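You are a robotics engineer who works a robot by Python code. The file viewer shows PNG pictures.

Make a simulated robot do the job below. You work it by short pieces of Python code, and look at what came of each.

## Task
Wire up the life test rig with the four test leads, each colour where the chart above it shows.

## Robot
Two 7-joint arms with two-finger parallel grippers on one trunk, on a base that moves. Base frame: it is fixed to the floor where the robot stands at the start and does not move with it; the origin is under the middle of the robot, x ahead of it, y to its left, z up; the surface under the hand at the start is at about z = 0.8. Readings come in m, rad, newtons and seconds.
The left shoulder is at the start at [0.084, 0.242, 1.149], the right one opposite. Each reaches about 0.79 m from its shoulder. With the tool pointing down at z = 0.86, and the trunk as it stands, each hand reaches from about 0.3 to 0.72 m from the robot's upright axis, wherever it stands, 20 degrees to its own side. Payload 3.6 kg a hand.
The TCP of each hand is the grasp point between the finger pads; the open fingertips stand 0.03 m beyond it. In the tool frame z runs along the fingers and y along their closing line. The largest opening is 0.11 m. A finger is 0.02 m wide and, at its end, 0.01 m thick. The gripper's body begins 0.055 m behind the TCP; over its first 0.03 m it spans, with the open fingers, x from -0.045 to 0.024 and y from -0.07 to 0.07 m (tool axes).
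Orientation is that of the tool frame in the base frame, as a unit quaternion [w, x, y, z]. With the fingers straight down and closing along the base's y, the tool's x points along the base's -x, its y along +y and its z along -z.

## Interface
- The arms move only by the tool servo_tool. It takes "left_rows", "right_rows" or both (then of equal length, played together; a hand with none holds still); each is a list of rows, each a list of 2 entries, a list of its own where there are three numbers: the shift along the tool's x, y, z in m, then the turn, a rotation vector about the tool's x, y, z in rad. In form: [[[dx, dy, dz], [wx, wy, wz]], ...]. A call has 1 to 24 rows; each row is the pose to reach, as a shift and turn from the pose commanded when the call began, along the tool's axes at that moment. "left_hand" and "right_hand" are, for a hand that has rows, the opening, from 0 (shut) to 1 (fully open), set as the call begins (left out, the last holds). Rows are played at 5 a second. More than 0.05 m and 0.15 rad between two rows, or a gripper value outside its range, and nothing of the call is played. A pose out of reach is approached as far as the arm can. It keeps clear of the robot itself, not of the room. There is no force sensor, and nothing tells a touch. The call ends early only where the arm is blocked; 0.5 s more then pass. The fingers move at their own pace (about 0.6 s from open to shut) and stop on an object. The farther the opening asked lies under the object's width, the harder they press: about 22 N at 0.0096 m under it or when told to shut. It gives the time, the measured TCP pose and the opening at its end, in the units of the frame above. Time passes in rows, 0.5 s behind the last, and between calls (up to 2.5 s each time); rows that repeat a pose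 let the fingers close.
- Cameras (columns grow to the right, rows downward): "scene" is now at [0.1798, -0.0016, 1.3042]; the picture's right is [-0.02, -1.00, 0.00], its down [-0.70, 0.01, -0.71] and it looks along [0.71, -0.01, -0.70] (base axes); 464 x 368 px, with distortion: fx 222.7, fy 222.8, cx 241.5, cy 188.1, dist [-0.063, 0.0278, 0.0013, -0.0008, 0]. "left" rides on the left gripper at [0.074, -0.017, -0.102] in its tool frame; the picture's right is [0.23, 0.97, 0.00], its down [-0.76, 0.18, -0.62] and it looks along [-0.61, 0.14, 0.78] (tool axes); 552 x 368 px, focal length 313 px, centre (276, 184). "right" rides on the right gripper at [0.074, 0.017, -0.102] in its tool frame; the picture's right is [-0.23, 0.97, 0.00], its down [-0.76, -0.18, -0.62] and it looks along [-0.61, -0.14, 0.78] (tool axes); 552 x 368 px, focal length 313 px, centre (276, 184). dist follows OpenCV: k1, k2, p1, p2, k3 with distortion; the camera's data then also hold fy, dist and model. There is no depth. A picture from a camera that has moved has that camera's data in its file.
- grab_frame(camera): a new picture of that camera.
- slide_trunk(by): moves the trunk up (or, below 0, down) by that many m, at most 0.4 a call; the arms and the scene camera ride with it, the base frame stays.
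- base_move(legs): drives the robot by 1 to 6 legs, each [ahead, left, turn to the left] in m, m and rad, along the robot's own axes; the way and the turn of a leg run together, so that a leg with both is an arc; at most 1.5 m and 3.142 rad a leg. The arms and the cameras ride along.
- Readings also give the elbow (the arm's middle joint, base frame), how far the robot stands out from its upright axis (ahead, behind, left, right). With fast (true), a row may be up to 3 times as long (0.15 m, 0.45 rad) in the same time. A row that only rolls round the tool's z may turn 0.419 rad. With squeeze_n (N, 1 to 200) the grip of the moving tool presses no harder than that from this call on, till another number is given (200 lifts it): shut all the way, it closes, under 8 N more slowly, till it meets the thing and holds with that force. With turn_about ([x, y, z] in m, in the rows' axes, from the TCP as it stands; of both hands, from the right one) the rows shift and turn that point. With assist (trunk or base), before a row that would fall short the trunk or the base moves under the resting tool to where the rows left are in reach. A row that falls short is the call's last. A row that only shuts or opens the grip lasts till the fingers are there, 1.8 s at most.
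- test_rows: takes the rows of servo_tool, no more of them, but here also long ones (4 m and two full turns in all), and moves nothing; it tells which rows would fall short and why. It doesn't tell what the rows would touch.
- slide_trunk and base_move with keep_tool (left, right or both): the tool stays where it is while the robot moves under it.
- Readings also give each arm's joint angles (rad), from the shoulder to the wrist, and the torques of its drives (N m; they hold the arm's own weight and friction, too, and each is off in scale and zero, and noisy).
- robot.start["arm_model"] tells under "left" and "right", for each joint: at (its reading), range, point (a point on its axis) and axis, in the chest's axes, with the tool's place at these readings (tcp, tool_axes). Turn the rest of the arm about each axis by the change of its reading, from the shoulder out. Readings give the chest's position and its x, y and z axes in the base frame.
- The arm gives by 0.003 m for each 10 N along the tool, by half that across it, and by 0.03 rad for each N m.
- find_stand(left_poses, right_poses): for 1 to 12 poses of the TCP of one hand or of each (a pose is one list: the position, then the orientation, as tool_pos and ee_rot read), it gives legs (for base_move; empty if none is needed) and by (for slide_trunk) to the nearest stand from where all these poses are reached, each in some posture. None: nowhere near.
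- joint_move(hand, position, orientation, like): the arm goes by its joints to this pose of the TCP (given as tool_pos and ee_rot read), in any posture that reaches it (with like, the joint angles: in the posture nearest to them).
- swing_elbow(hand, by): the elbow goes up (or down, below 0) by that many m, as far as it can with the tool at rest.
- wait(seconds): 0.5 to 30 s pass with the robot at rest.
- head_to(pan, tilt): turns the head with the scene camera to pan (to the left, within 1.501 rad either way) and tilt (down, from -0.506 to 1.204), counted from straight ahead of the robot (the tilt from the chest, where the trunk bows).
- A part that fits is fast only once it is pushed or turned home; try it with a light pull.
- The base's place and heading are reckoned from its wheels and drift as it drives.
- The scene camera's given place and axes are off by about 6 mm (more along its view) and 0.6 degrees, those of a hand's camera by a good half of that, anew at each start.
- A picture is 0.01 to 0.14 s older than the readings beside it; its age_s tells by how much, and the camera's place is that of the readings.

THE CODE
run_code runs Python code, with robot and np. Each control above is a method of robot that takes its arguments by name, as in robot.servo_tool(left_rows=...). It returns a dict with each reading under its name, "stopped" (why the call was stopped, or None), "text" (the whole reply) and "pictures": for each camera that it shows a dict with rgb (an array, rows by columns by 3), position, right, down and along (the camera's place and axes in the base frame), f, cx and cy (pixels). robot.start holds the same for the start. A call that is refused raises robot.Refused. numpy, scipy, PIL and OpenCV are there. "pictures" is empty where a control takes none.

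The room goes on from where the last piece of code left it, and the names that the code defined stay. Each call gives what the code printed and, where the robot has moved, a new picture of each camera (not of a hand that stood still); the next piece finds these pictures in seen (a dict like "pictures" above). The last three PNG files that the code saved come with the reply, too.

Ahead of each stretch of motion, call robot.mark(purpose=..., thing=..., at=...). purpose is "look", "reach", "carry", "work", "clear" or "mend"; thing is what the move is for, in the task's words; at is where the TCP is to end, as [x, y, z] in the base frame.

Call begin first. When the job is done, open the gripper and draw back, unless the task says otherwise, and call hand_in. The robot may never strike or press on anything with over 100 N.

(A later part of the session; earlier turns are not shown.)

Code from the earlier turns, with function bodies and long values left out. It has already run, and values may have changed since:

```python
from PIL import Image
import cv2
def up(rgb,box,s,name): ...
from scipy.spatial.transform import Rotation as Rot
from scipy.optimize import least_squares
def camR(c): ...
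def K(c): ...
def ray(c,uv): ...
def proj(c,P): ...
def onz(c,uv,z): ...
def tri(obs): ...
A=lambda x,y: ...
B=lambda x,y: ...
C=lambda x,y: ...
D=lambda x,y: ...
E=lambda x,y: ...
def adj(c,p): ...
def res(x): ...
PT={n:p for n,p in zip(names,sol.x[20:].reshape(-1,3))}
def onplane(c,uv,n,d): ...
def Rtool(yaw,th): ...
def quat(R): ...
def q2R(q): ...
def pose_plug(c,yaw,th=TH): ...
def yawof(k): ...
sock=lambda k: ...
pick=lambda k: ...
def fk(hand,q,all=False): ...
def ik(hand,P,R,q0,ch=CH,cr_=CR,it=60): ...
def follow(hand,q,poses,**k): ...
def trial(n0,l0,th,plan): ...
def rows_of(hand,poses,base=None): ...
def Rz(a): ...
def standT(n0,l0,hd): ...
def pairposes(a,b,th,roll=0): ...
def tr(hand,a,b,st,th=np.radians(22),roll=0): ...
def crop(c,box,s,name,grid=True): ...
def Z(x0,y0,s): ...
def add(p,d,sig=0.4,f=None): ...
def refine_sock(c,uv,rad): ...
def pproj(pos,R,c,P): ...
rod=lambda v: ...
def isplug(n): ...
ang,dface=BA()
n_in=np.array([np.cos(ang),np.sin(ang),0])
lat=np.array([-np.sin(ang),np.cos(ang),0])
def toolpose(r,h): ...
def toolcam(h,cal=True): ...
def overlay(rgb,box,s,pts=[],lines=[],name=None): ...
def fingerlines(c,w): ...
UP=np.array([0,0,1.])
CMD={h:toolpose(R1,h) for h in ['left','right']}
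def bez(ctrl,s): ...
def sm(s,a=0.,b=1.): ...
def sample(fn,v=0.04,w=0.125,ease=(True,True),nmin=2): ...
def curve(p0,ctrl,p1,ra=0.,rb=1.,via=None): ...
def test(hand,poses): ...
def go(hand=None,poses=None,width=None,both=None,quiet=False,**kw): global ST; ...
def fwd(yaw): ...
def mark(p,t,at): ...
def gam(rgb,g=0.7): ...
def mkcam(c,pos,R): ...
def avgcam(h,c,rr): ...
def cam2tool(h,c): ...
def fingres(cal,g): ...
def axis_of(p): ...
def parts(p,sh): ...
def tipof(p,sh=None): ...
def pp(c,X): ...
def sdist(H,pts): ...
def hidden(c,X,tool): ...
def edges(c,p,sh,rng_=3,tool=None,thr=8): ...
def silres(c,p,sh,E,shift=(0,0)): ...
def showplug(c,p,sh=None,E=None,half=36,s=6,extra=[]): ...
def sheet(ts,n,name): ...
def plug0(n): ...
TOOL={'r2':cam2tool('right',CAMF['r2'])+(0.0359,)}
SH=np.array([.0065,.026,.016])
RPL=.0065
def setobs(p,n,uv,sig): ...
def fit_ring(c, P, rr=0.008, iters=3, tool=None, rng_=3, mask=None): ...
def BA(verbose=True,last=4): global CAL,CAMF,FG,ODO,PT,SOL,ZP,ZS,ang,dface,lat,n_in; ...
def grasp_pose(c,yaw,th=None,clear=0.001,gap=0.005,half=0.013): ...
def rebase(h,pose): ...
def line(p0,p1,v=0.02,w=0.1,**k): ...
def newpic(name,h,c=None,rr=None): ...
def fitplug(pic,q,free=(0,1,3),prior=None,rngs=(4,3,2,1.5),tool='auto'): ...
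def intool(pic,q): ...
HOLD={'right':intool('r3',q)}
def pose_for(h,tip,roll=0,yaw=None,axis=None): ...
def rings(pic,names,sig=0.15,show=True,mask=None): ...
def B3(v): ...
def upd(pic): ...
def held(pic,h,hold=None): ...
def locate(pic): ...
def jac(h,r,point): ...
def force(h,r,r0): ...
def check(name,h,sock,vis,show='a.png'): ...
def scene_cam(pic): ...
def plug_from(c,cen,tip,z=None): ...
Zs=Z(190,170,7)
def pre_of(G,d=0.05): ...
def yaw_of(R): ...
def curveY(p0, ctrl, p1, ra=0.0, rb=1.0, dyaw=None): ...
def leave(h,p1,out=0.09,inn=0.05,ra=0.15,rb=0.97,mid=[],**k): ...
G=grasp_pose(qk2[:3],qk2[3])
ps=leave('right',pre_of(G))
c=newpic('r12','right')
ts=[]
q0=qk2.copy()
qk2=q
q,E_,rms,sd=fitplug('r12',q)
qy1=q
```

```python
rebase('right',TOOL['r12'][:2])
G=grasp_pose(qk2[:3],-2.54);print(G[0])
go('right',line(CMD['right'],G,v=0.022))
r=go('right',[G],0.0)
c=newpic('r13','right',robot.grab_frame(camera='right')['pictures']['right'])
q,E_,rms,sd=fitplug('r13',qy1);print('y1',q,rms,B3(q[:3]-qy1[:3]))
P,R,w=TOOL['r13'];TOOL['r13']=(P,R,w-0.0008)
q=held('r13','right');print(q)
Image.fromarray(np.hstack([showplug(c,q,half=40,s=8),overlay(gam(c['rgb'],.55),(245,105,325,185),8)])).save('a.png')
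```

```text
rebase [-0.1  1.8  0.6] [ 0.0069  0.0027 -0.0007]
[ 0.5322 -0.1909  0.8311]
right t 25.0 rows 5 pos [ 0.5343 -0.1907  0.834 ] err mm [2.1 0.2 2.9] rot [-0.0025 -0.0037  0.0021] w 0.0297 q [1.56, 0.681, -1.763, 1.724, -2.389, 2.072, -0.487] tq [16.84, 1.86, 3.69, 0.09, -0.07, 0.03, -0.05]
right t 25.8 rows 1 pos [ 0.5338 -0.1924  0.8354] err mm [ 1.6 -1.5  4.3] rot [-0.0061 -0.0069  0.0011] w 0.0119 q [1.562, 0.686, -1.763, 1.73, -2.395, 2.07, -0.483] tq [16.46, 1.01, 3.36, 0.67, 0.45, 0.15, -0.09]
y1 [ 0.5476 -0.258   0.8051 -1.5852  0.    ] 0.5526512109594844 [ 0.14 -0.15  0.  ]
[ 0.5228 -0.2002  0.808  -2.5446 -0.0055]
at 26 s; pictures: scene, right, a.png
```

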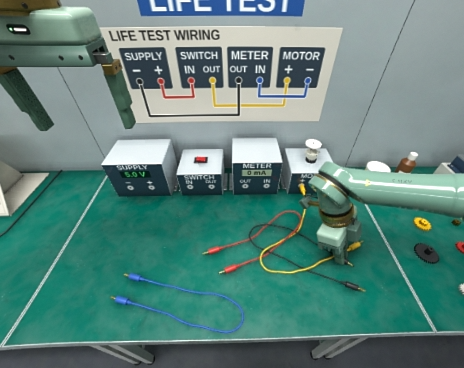

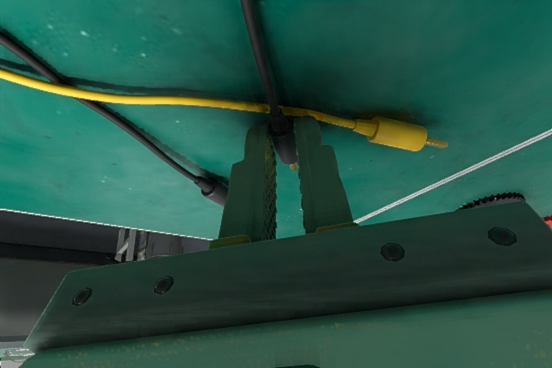

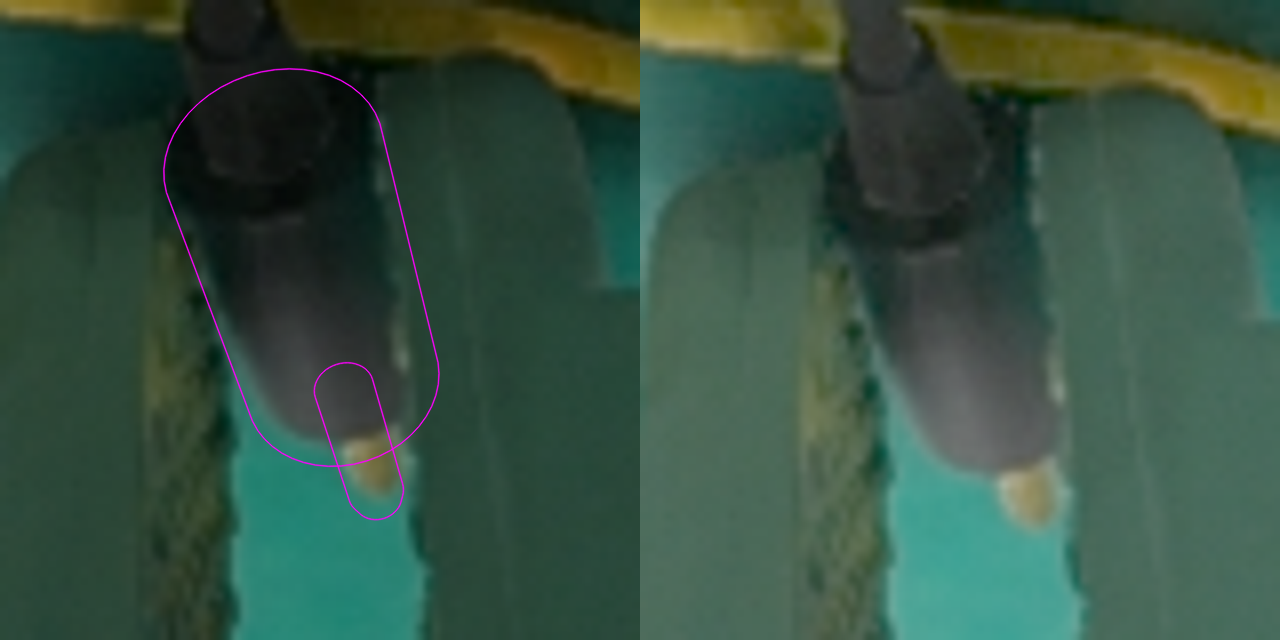

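```python
a=fwd(-2.54);sd_=np.cross(UP,a)
def cord(pic,cols,rows,z):
    c=CAMF[pic];im=c['rgb'].astype(float);out=[]
    for u in cols:
        w=np.clip(im[rows[0]:rows[1],u,0]-im[rows[0]:rows[1],u,2]-15,0,None)
        if w.sum()>50:
            v=(w*np.arange(*rows)).sum()/w.sum();p=onz(c,(u,v),z)-qk2[:3];out.append((round(p@sd_*1e3,1),round(p@a*1e3,1)))
    return out
print(cord('r12',range(240,360,10),(45,95),ZP-.0043))
print(cord('r13',range(220,360,10),(95,135),ZP-.0043))
P,R,w=TOOL['r13']
for sx in (1,-1):
    p=P+R@np.array([sx*.0097,w/2,.03])-qk2[:3];print('corner',p@sd_,p@a,p[2]+RPL)
q=qk2.copy();q[3]=-2.545
q,E_,rms,sd=fitplug('r13',q,rngs=(3,2,1.5));print(q,rms,intool('r13',q))
Image.fromarray(np.hstack([showplug(CAMF['r13'],q,E=E_,half=40,s=8),overlay(gam(CAMF['r13']['rgb'],.55),(270,80,350,160),8)])).save('a.png')
```

```text
[(np.float64(-19.8), np.float64(-33.3)), (np.float64(-14.8), np.float64(-31.0)), (np.float64(-9.8), np.float64(-28.4)), (np.float64(-4.7), np.float64(-25.5)), (np.float64(5.7), np.float64(-19.6)), (np.float64(11.2), np.float64(-16.6)), (np.float64(16.7), np.float64(-12.9)), (np.float64(22.3), np.float64(-9.3)), (np.float64(28.2), np.float64(-5.2)), (np.float64(34.2), np.float64(-1.2)), (np.float64(40.4), np.float64(2.8))]
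[(np.float64(-20.8), np.float64(-28.6)), (np.float64(-16.9), np.float64(-26.6)), (np.float64(-13.0), np.float64(-24.4)), (np.float64(-9.0), np.float64(-22.3)), (np.float64(-4.7), np.float64(-20.5)), (np.float64(8.1), np.float64(-14.1)), (np.float64(12.6), np.float64(-12.0)), (np.float64(17.2), np.float64(-10.0)), (np.float64(21.6), np.float64(-5.7)), (np.float64(26.3), np.float64(-2.0)), (np.float64(31.1), np.float64(1.6)), (np.float64(36.1), np.float64(5.2))]
corner 0.008796645196887592 -0.011060512724174605 0.00441753423748053
corner 0.008741029125480807 0.006812884083874221 0.0119606498666242
[ 0.5229 -0.1994  0.8051 -2.5996  0.    ] 0.6068451976093912 (array([-0.0009, -0.0007,  0.0321]), array([-0.9198, -0.0609,  0.3875]), array([-0.0275, -0.0024,  0.0434]))
at 26 s; pictures: a.png
```

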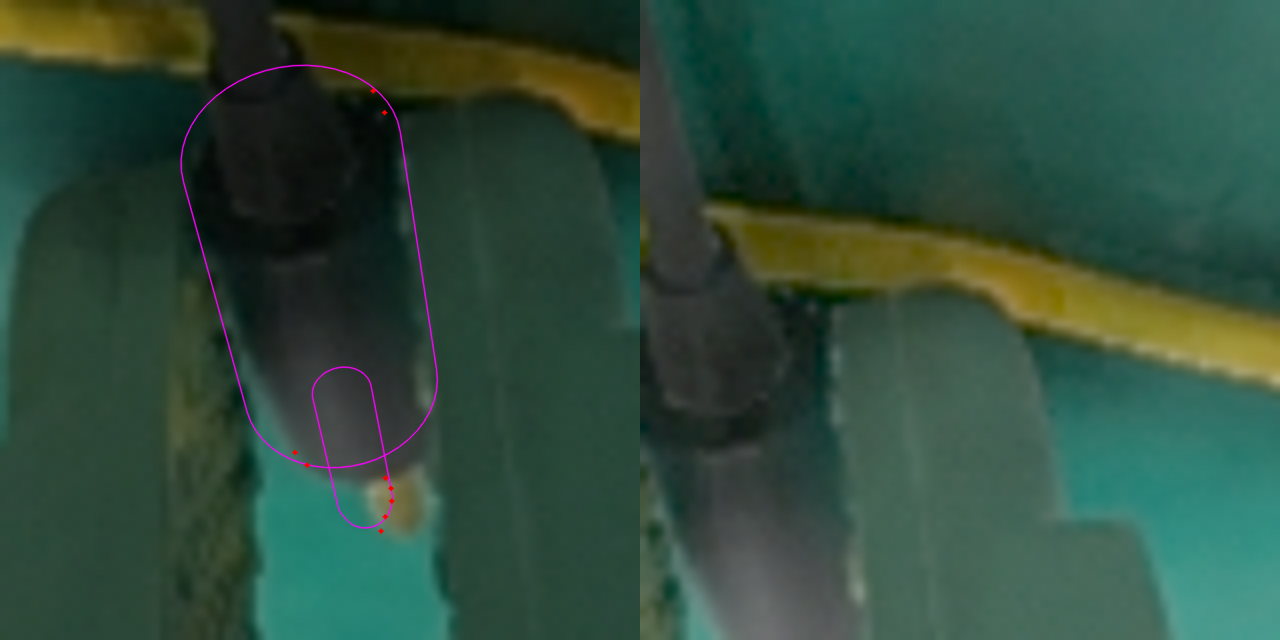

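```python
P,R,w=TOOL['r13'];p0=CMD['right'];a=fwd(-2.54)
act=np.r_[P[:2],P[2]]
G2=(G[0]+a*0.014,G[1])
mark('mend','black test lead',G2[0])
go('right',[(p0[0]+UP*0.007,p0[1]),(p0[0]+UP*0.008+a*0.008,p0[1]),(p0[0]+UP*0.005+a*0.014,p0[1]),(G2[0]+UP*0.0033,G2[1])])
go('right',[CMD['right']],0.019)
go('right',[(G2[0]+UP*0.001,G2[1]),G2])
c=newpic('r14','right',robot.grab_frame(camera='right')['pictures']['right'])
q=held('r14','right')
Image.fromarray(np.hstack([showplug(c,q,half=40,s=8),overlay(gam(c['rgb'],.55),(245,95,325,175),8)])).save('a.png')
```

```text
right t 26.8 rows 4 pos [ 0.5208 -0.199   0.8354] err mm [ 0.2 -0.2  1. ] rot [-0.0037  0.      0.0019] w 0.012 q [1.566, 0.731, -1.77, 1.784, -2.395, 2.07, -0.475] tq [20.77, 1.15, 4.97, -0.02, 0.18, 0.19, -0.04]
right t 27.4 rows 1 pos [ 0.5204 -0.1998  0.8366] err mm [-0.2 -1.   2.2] rot [-0.0037  0.      0.0019] w 0.0188 q [1.566, 0.73, -1.77, 1.778, -2.395, 2.068, -0.476] tq [21.28, 0.34, 4.78, 0.84, 0.12, 0.28, 0.02]
right t 27.9 rows 2 pos [ 0.5214 -0.1994  0.8311] err mm [ 0.8 -0.6 -0. ] rot [-0.0041 -0.0001  0.    ] w 0.0188 q [1.559, 0.728, -1.772, 1.773, -2.396, 2.063, -0.476] tq [21.03, 0.51, 4.76, 0.63, 0.13, 0.14, -0.02]
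at 28 s; pictures: scene, right, a.png
```

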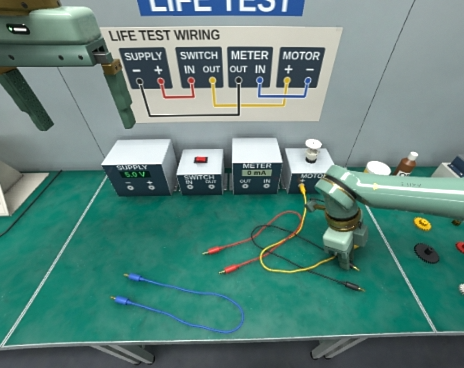

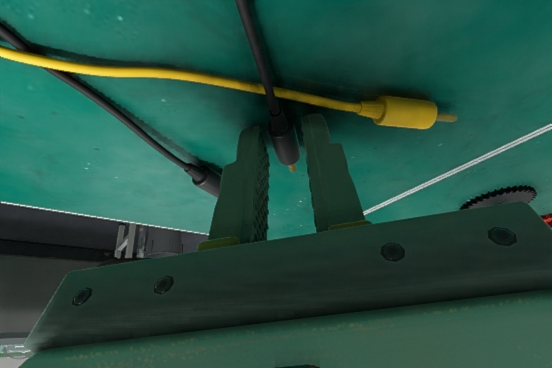

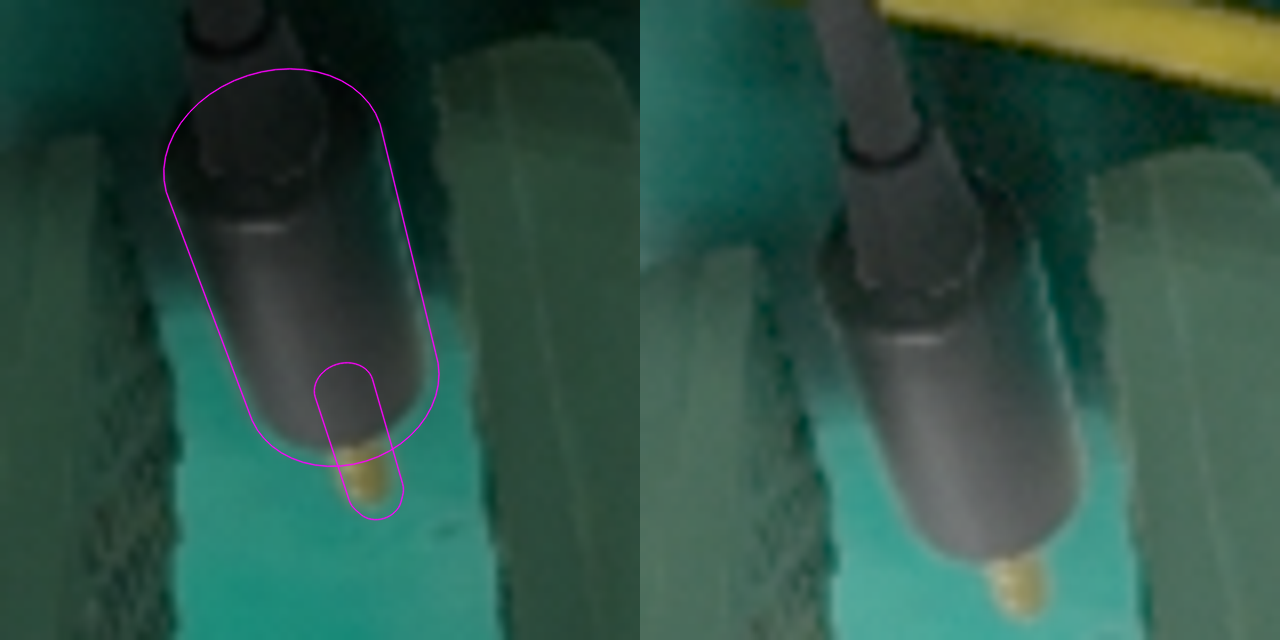

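```python
r=go('right',[CMD['right']],0.0)
c=newpic('r15','right',robot.grab_frame(camera='right')['pictures']['right'])
def inhand(pic,h,zplug=None,ref=None,show='a.png',yfree=.0004):
    P,R,w=TOOL[pic];tl=(P,R,0.0117+2*FG[2]-0.0012);c=CAMF[pic];q=held(pic,h,ref)
    if zplug is not None:
        o=c['position'];t=tipof(q);q[:3]+=(t-o)*((zplug-o[2])/(t[2]-o[2])-1);q[4]=0;q[2]=zplug
    a=axis_of(q);sd_=R[:,1];q0=q.copy()
    for rg in (2.5,2,1.5):
        E=edges(c,q,SH,rg,tl);E[0]=E[0][:0]
        mk=lambda x:np.r_[q0[:3]+a*x[0]+sd_*x[1],q0[3:]]
        s=least_squares(lambda x:np.r_[silres(c,mk(x),SH,E)/.3,x[1]/yfree,x[0]/.004],[0,0],x_scale=1e-3,loss='soft_l1');q=mk(s.x)
    print('pin edges',len(E[1]),'shift',np.round(s.x*1e3,2),'in tool',intool(pic,q))
    if show: Image.fromarray(np.hstack([showplug(c,q,E=E,half=36,s=9),showplug(dict(c,rgb=gam(c['rgb'],.7)),q,half=36,s=9)])).save(show)
    return intool(pic,q)
HY=HOLD['right']
print([TOOL[p][0][2] for p in ['r14','r15']],CMD['right'][0][2])
HOLD['right']=inhand('r15','right',ZP+0.0006)
```

```text
right t 28.5 rows 1 pos [ 0.5211 -0.1992  0.8309] err mm [ 0.5 -0.4 -0.2] rot [-0.0041 -0.0001  0.    ] w 0.0114 q [1.559, 0.728, -1.772, 1.773, -2.396, 2.063, -0.475] tq [20.18, 1.21, 5.02, 0.53, 0.18, 0.15, -0.02]
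[np.float64(0.8315708349403774), np.float64(0.8313325525665529)] 0.831121040591896
pin edges 16 shift [-1.15 -0.27] in tool (array([-0.0007, -0.0002,  0.0282]), array([-0.9198, -0.006 ,  0.3923]), array([-0.0273, -0.0003,  0.0395]))
at 29 s; pictures: scene, right, a.png
```

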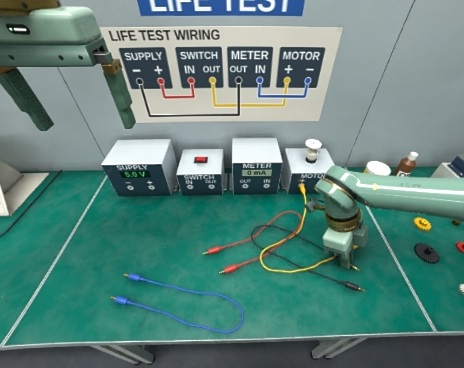

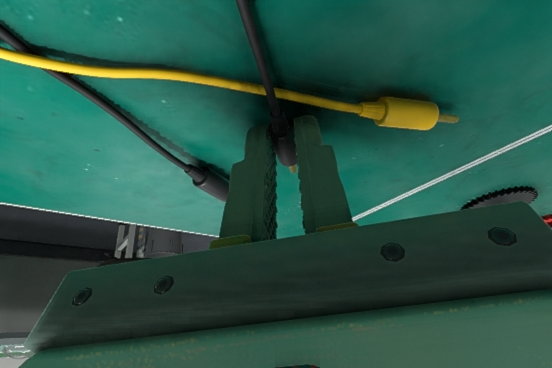

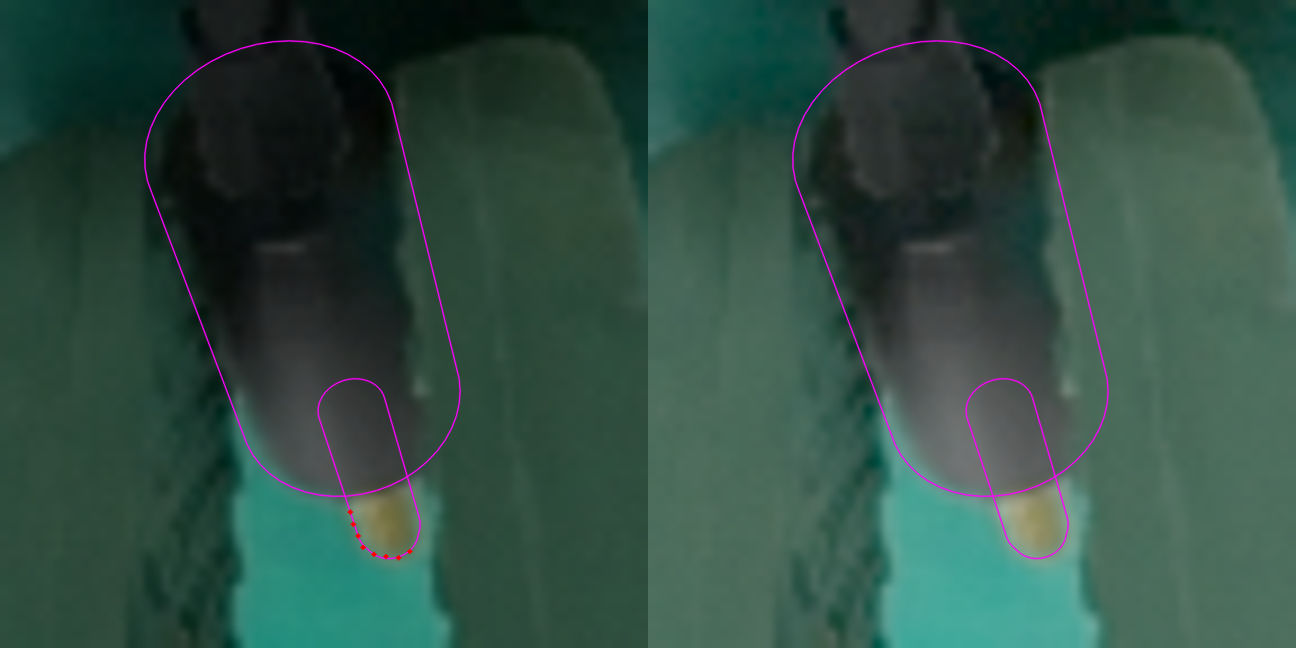

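```python
def NL(n,l,z): return n_in*n+lat*l+UP*z
def carry(h,sock,mid,roll=0,lift=0.09,ra=0.06,rb=0.8,stand=0.008,**k):
    p0=CMD[h];pre=pose_for(h,PT[sock]-n_in*stand,roll)
    fn=curveY(p0,[p0[0]+UP*lift]+mid+[pre[0]-n_in*0.06+UP*0.012,pre[0]-n_in*0.035],pre,ra,rb,**k)
    return sample(fn,v=0.032,w=0.13)
rebase('right',TOOL['r15'][:2])
ps=carry('right','metOUT',[NL(0.64,-0.04,0.95),NL(0.68,0.12,0.93)]);print(len(ps),test('right',ps))
print(np.array([np.r_[B3(p[0]),np.degrees(yaw_of(p[1])-ang)] for p in ps]).round())
```

```text
rebase [ 1.  -0.2  0.2] [-0.0044 -0.0009  0.0016]
23 every row is in reach
[[ 556.  -55.  839. -130.]
 [ 560.  -53.  862. -130.]
 [ 571.  -47.  885. -123.]
 [ 582.  -39.  899. -116.]
 [ 593.  -28.  908. -109.]
 [ 603.  -17.  914. -101.]
 [ 613.   -4.  918.  -94.]
 [ 622.    9.  920.  -87.]
 [ 630.   23.  921.  -80.]
 [ 637.   36.  920.  -73.]
 [ 645.   50.  919.  -66.]
 [ 651.   64.  916.  -59.]
 [ 657.   78.  914.  -51.]
 [ 663.   92.  910.  -44.]
 [ 668.  105.  906.  -37.]
 [ 674.  118.  901.  -30.]
 [ 679.  131.  895.  -23.]
 [ 684.  142.  890.  -16.]
 [ 690.  153.  883.   -9.]
 [ 698.  163.  876.   -1.]
 [ 715.  172.  867.    0.]
 [ 730.  174.  865.    0.]
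 [ 735.  174.  864.    0.]]
at 29 s; pictures: scene
```

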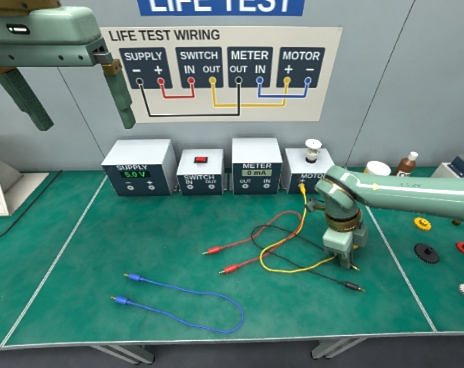

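```python
mark('carry','black test lead',pose_for('right',PT['metOUT']+n_in*0.016)[0])
r=go('right',ps);RFREE=r
q=check('r16','right','metOUT',['swOUT','metIN'])
```

```text
right t 33.5 rows 23 pos [ 0.7545 -0.0278  0.8658] err mm [-0.8 -1.9  1.4] rot [ 0.0014 -0.0034  0.0006] w 0.0114 q [1.7, 0.166, -1.861, 1.292, -2.316, 1.319, -2.232] tq [26.05, 0.55, 5.26, -0.38, -0.25, -0.13, 0.06]
swOUT d mm [1.17 1.12] r 9.13 rms 0.06 60
metIN d mm [1.43 1.13] r 9.18 rms 0.082 60
locate [-0.27 -1.22 -0.94] [-0.0003  0.0005 -0.0008] rms 0.1
tip-socket [-8.01 -2.89 -0.15] yaw,pitch 0.0002 0.003 tool-cmd [-0.09 -2.96 -0.27]
at 34 s; pictures: scene, right, a.png
```

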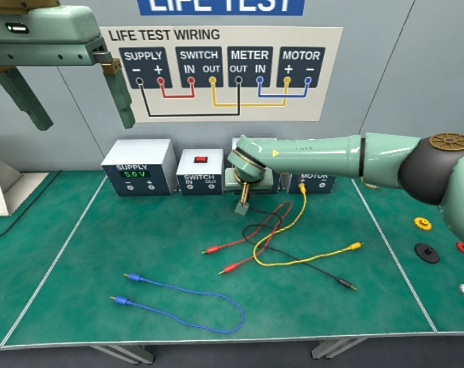

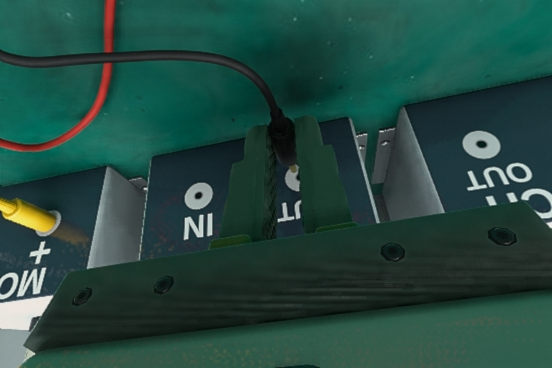

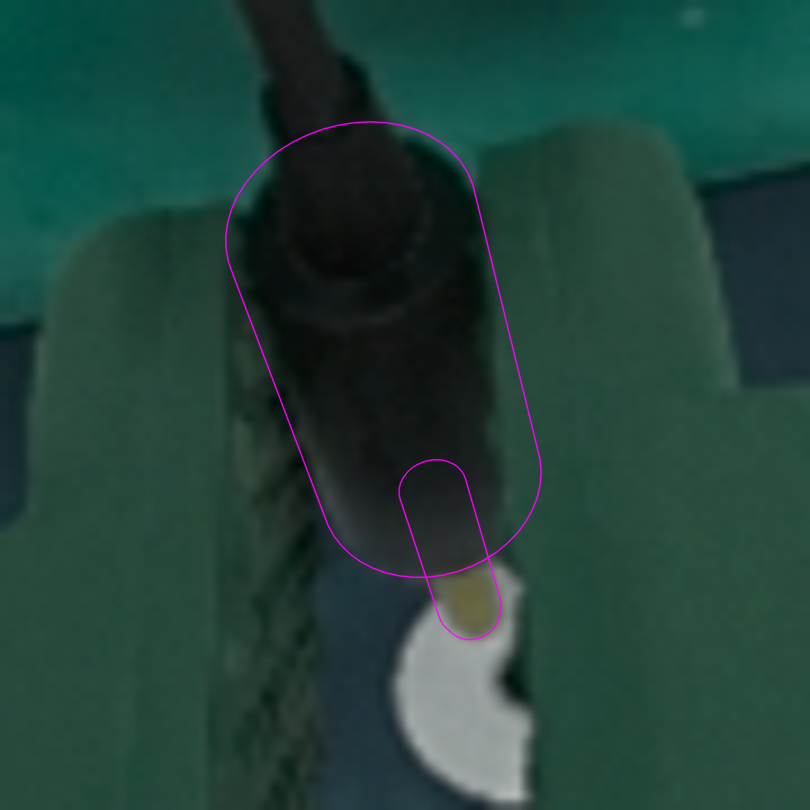

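```python
rebase('right',TOOL['r16'][:2])
mark('work','black test lead',pose_for('right',PT['metOUT']+n_in*0.016)[0])
tg=pose_for('right',PT['metOUT']-n_in*0.002)
r=go('right',line(CMD['right'],tg,v=0.004,ease=(False,False)));RFREE=r
q=check('r17','right','metOUT',['swOUT','metIN'])
```

```text
rebase [-0.9 -2.8 -0.3] [ 0.0016 -0.0035  0.0002]
right t 34.2 rows 2 pos [ 0.7607 -0.0274  0.8648] err mm [-0.4  0.1  0.4] rot [-0.0001 -0.0032 -0.0017] w 0.0114 q [1.696, 0.147, -1.857, 1.25, -2.302, 1.314, -2.255] tq [26.36, 0.14, 4.72, -0.66, -0.26, -0.17, -0.01]
swOUT d mm [0.7  0.14] r 9.17 rms 0.051 60
metIN d mm [0.28 0.23] r 9.21 rms 0.079 60
locate [ 0.37 -0.43 -0.4 ] [ 0.0002  0.     -0.0006] rms 0.08
tip-socket [-2.32  0.12 -0.19] yaw,pitch -0.0009 0.0038 tool-cmd [-0.42  0.1  -0.35]
at 34 s; pictures: scene, right, a.png
```

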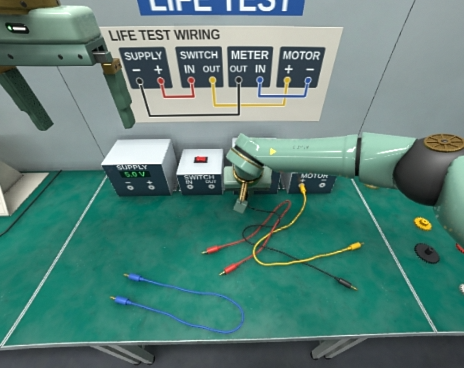

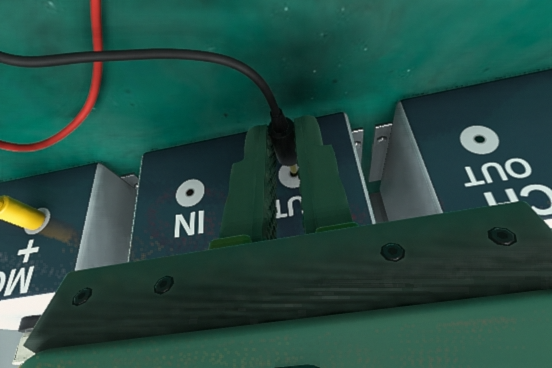

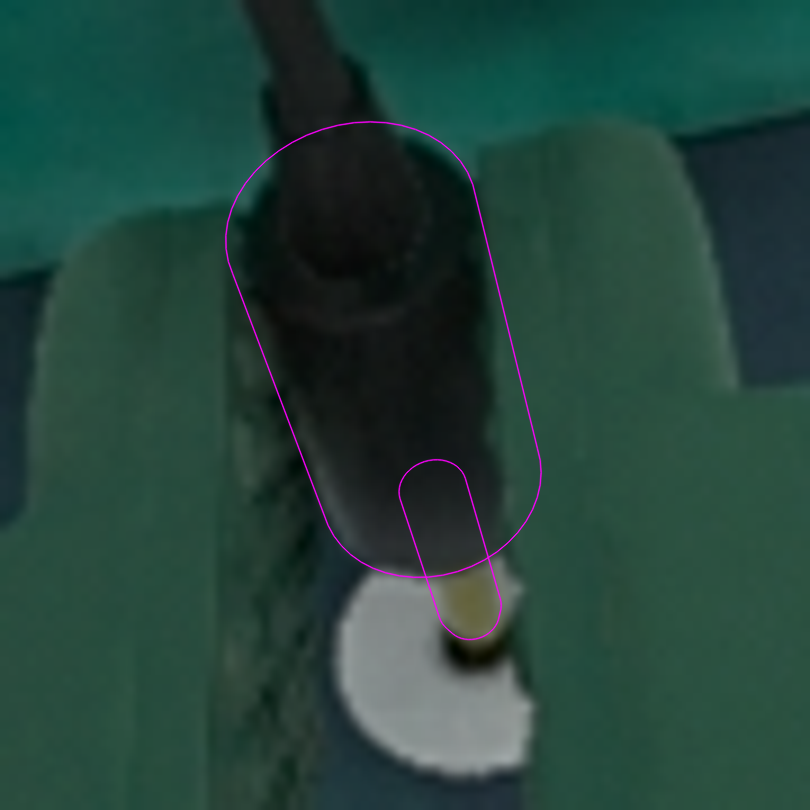

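```python
def press(h,d,v=0.005):
    p0=CMD[h];r=go(h,line(p0,(p0[0]+n_in*d,p0[1]),v=v,ease=(False,d>0.012),nmin=1));print('force',force(h,r,RFREE))
press('right',0.0255)
q=check('r18','right','metOUT',['swOUT','metIN'])
```

```text
right t 36.1 rows 7 pos [ 0.7781 -0.0321  0.867 ] err mm [-7.6  2.1  2.6] rot [ 0.0062  0.0269 -0.0033] w 0.0114 q [1.682, 0.091, -1.841, 1.087, -2.224, 1.311, -2.379] tq [34.66, 2.14, 6.08, -4.75, -3.23, -2.23, -0.11]
force [14.3 -0.3  5.9]
swOUT d mm [0.09 0.67] r 9.15 rms 0.058 60
metIN d mm [-0.1   0.78] r 9.2 rms 0.084 60
locate [ 0.14  0.03 -0.83] [ 0.0004  0.     -0.0004] rms 0.09
tip-socket [14.73 -0.36  0.1 ] yaw,pitch -0.0049 -0.0262 tool-cmd [-8.08 -0.14  1.15]
at 36 s; pictures: scene, right, a.png
```

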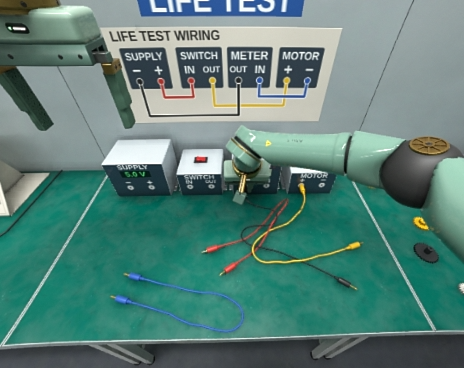

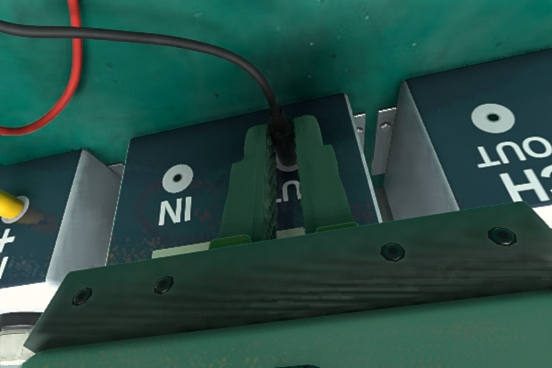

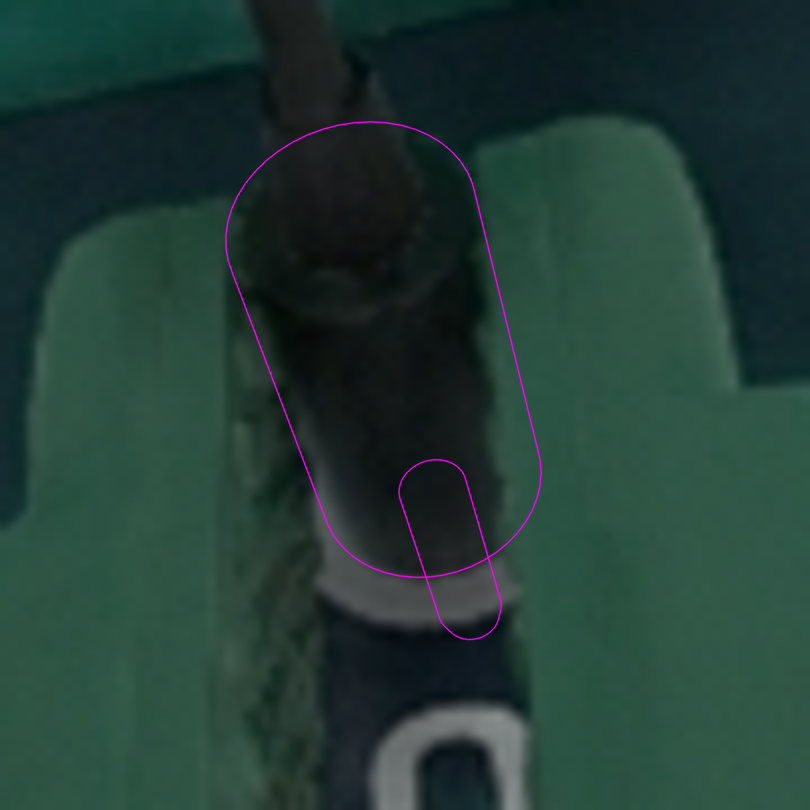

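```python
def fitshape(items):
    pl=[np.array(q,float) for p,q in items];sh=SH.copy()
    for rg in [3,2,1.5]:
        Es=[edges(CAMF[p],q,sh,rg,TOOL.get(p)) for (p,_),q in zip(items,pl)]
        def mk(x): return [np.array([x[3+3*i],x[4+3*i],ZP-RPL+x[0],x[5+3*i],0]) for i in range(len(items))]
        f=lambda x:np.concatenate([silres(CAMF[p],q,x[:3],E) for (p,_),q,E in zip(items,mk(x),Es)])
        s=least_squares(f,np.r_[sh,np.concatenate([q[[0,1,3]] for q in pl])],x_scale=np.r_[[.001]*3,[.001,.001,.05]*len(items)],loss='soft_l1',f_scale=.3);sh=s.x[:3];pl=mk(s.x)
    print(sh*1e3,np.sqrt(np.mean(s.fun**2)));return [showplug(CAMF[p],q,sh,None,half=42,s=5) for (p,_),q in zip(items,pl)]
ts=fitshape([('r2',plug0('k2')),('r3',plug0('k2'))])+fitshape([('r2',plug0('y2')),('r3',plug0('y1'))])+fitshape([('r12',qy1)])+fitshape([('r12',qk2)])
sheet(ts,3,'a.png')
Image.fromarray(np.hstack([overlay(gam(CAMF[p]['rgb'],.55),(255,105,320,190),7) for p in ['r9','r18']])).save('b.png')
```

```text
[ 6.368  25.9665 15.9758] 0.44524524915816194
[ 6.5502 26.2783 15.992 ] 0.17966796335233
[ 6.5457 26.2229 15.6295] 0.17079019707439141
[  6.1269 215.8133  16.011 ] 0.410461150914319
at 36 s; pictures: a.png, b.png
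```

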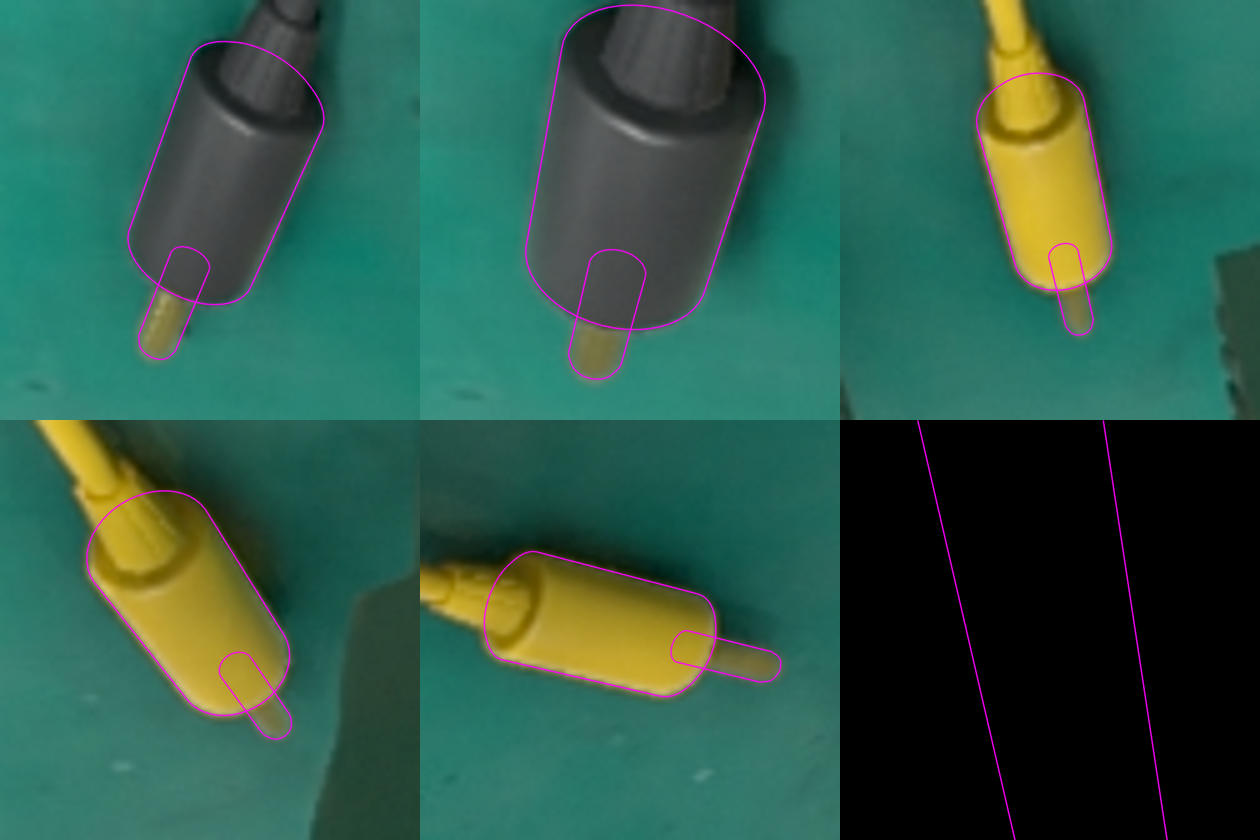

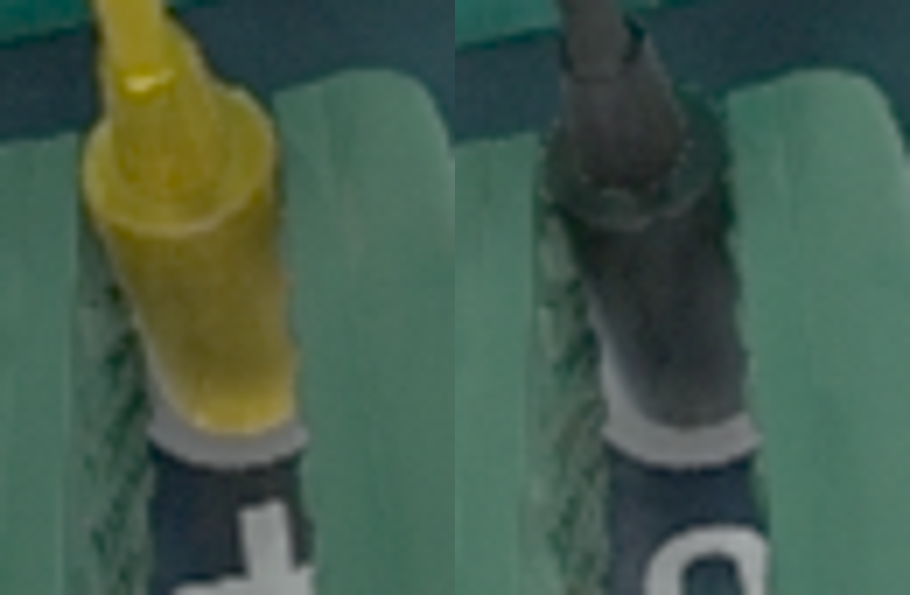

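```python
press('right',0.003)
q=check('r19','right','metOUT',['swOUT','metIN'])
Image.fromarray(np.hstack([overlay(gam(CAMF[p]['rgb'],.55),(255,105,320,190),7) for p in ['r18','r19']])).save('a.png')
```

```text
right t 36.6 rows 1 pos [ 0.7785 -0.0321  0.8653] err mm [-10.    2.9   0.9] rot [ 0.0071  0.0307 -0.0054] w 0.0115 q [1.681, 0.086, -1.84, 1.072, -2.215, 1.312, -2.393] tq [36.3, 3.47, 5.79, -5.06, -3.74, -2.69, -0.07]
force [17.1 -0.5  6.4]
swOUT d mm [ 0.3  -0.37] r 9.13 rms 0.053 60
metIN d mm [ 0.61 -0.18] r 9.17 rms 0.084 60
locate [-0.27 -0.43  0.44] [ 0.0006 -0.0002 -0.0006] rms 0.1
tip-socket [14.96 -0.36 -0.14] yaw,pitch -0.005 -0.032 tool-cmd [-10.7   -0.14   1.14]
at 37 s; pictures: scene, a.png
```

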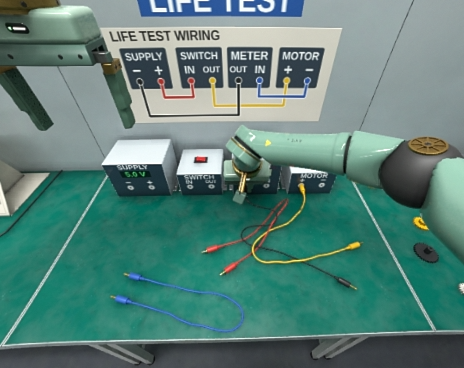

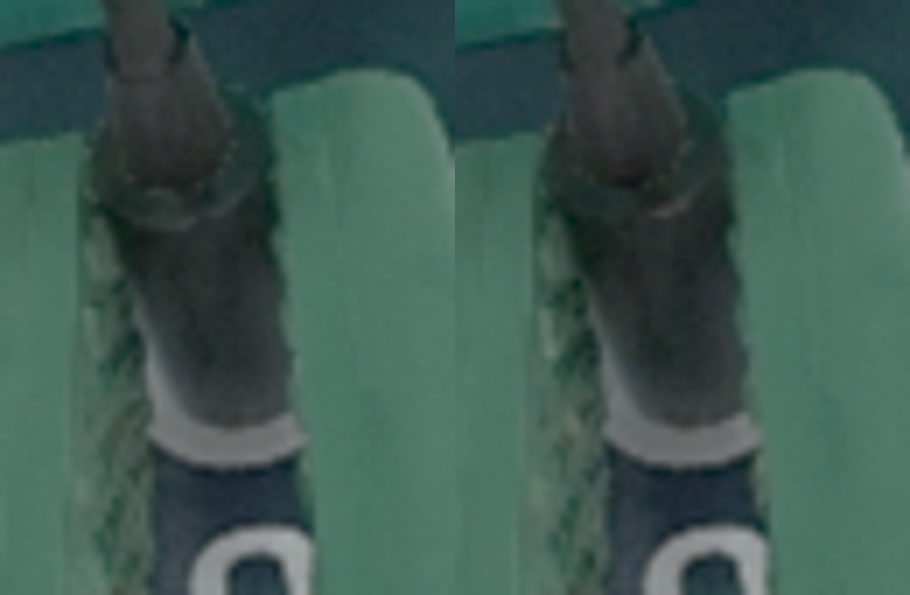

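```python
press('right',-0.0142)
q=check('r20','right','metOUT',['swOUT','metIN'])
Image.fromarray(np.hstack([overlay(gam(CAMF[p]['rgb'],.55),(255,105,320,190),7) for p in ['r19','r20']])).save('a.png')
c=newpic('s3','scene',robot.grab_frame(camera='scene')['pictures']['scene']);c=scene_cam('s3');crop(c,(190,170,380,305),7,'b.png')
```

```text
right t 37.4 rows 3 pos [ 0.7771 -0.0323  0.8643] err mm [ 2.3 -1.1 -0.1] rot [ 0.0008  0.0007 -0.0038] w 0.0114 q [1.689, 0.11, -1.85, 1.143, -2.262, 1.3, -2.323] tq [24.97, -2.4, 4.77, 0.87, 0.44, -0.08, -0.1]
force [-2.9  2.4 -1. ]
swOUT d mm [ 0.78 -0.49] r 9.17 rms 0.054 60
metIN d mm [ 0.16 -0.51] r 9.21 rms 0.084 60
locate [ 0.5  -0.43  0.16] [-0.0003 -0.0001 -0.0002] rms 0.05
tip-socket [15.13 -0.35 -0.03] yaw,pitch -0.0044 -0.0014 tool-cmd [ 2.87 -0.15  0.03]
scene sway [-0.0007  0.0016 -0.0004] 122
at 37 s; pictures: scene, left, a.png, b.png
```

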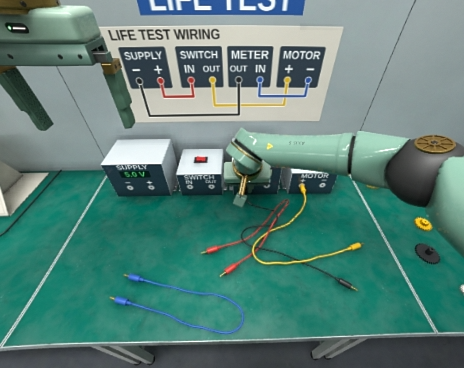

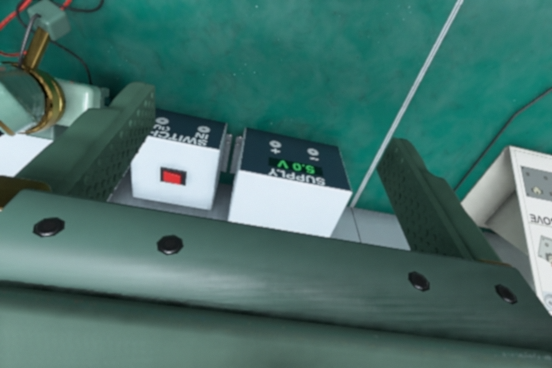

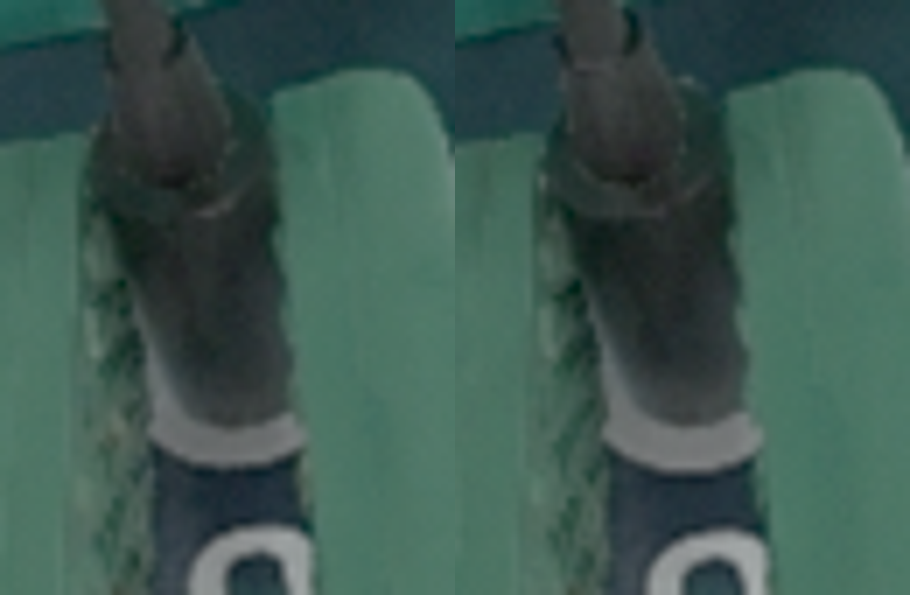

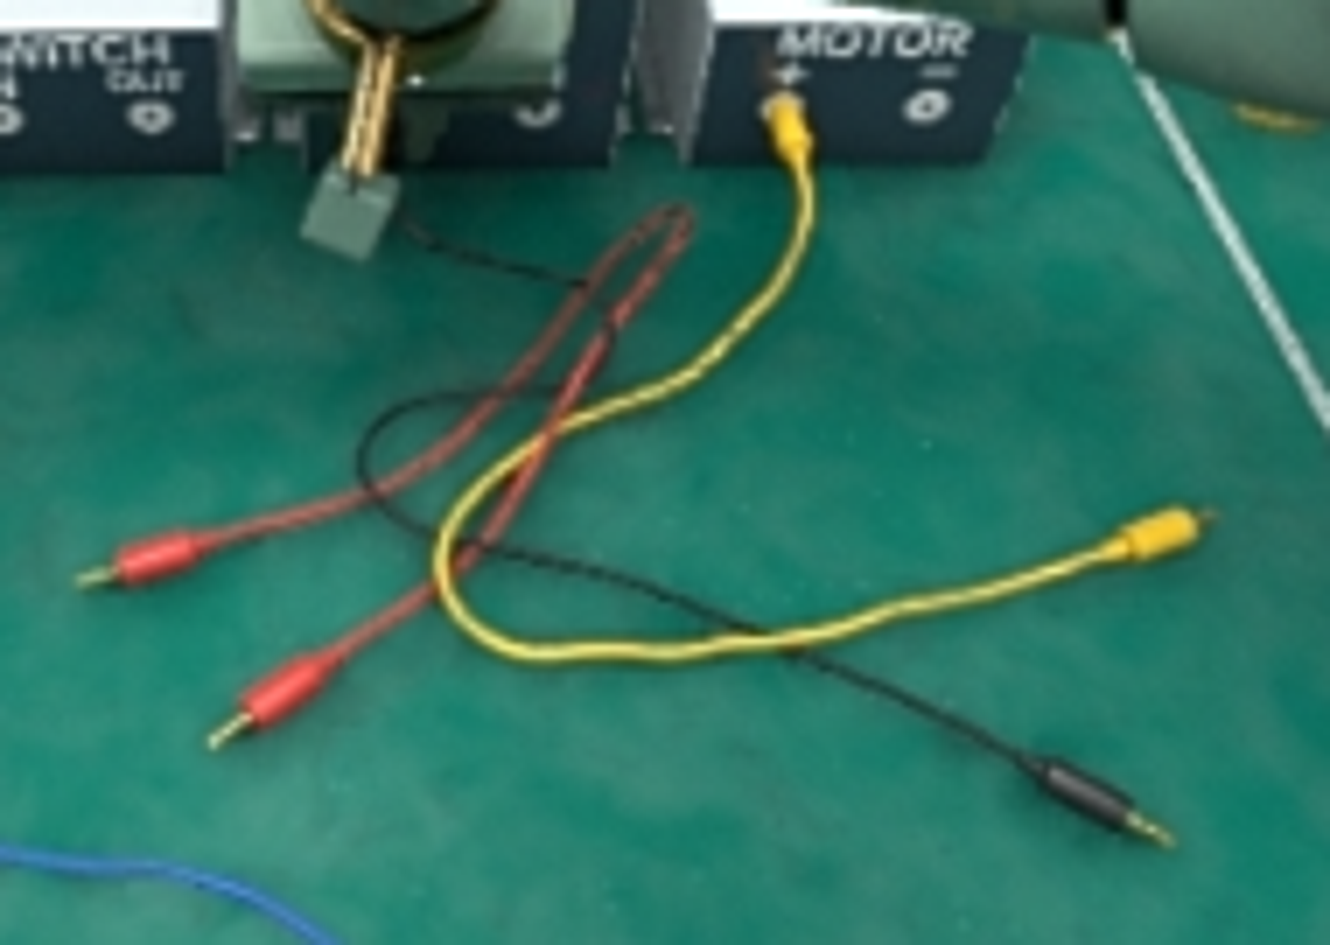

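```python
qy1=plug_from(c,Zs(1164,532),Zs(1219,514))
G=grasp_pose(qy1[:3],qy1[3]);ps=leave('right',pre_of(G),out=0.11,mid=[NL(0.66,0.05,0.95)]);print(len(ps),test('right',ps))
print(np.array([np.r_[B3(p[0]),np.degrees(yaw_of(p[1])-ang)] for p in ps]).round())
fin=pose_for('right',PT['swOUT']+n_in*0.025);print(test('right',[ps[-1],G,(G[0]+UP*.08,G[1]),pose_for('right',PT['swOUT']-n_in*0.04),fin]))
mark('clear','black test lead',CMD['right'][0]-CMD['right'][1][:,2]*0.04)
go('right',[CMD['right']],0.03)
mark('reach','yellow test lead',G[0])
r=go('right',ps)
c=newpic('r21','right',robot.grab_frame(camera='right')['pictures']['right'])
q,E_,rms,sd=fitplug('r21',qy1,rngs=(6,4,3,2,1.5));print(q,rms,B3(q[:3]-qy1[:3]));Image.fromarray(showplug(c,q,E=E_,half=50,s=7)).save('a.png')
```

```text
len 0.0247 yaw rel -74.2 [ 592.56 -105.94  805.1 ]
14 every row is in reach
[[751. 173. 873.   0.]
 [736. 167. 897.   0.]
 [713. 146. 922.  -3.]
 [692. 119. 934. -10.]
 [675.  93. 938. -18.]
 [660.  68. 938. -26.]
 [646.  44. 936. -33.]
 [632.  21. 932. -41.]
 [619.  -2. 926. -49.]
 [606. -24. 918. -56.]
 [594. -45. 907. -64.]
 [586. -62. 894. -70.]
 [584. -72. 883. -74.]
 [584. -75. 877. -74.]]
every row is in reach
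right t 38.2 rows 1 pos [ 0.775  -0.0294  0.865 ] err mm [0.2 1.8 0.6] rot [ 0.0008  0.0007 -0.0038] w 0.0295 q [1.689, 0.11, -1.852, 1.15, -2.262, 1.302, -2.318] tq [26.64, 0.4, 5.1, -0.93, -0.12, -0.08, -0.04]
right t 41.4 rows 14 pos [ 0.5436 -0.2234  0.8805] err mm [0.1 2.2 3.4] rot [ 0.0014  0.0003 -0.0009] w 0.0295 q [1.829, 0.787, -1.99, 2.002, -2.506, 1.885, -1.178] tq [19.34, -1.04, 4.6, -0.34, -0.19, 0.01, 0.0]
[ 0.5456 -0.2528  0.8051 -1.5435  0.    ] 0.14989143888894754 [0.35 5.61 0.  ]
at 41 s; pictures: scene, right, a.png
```

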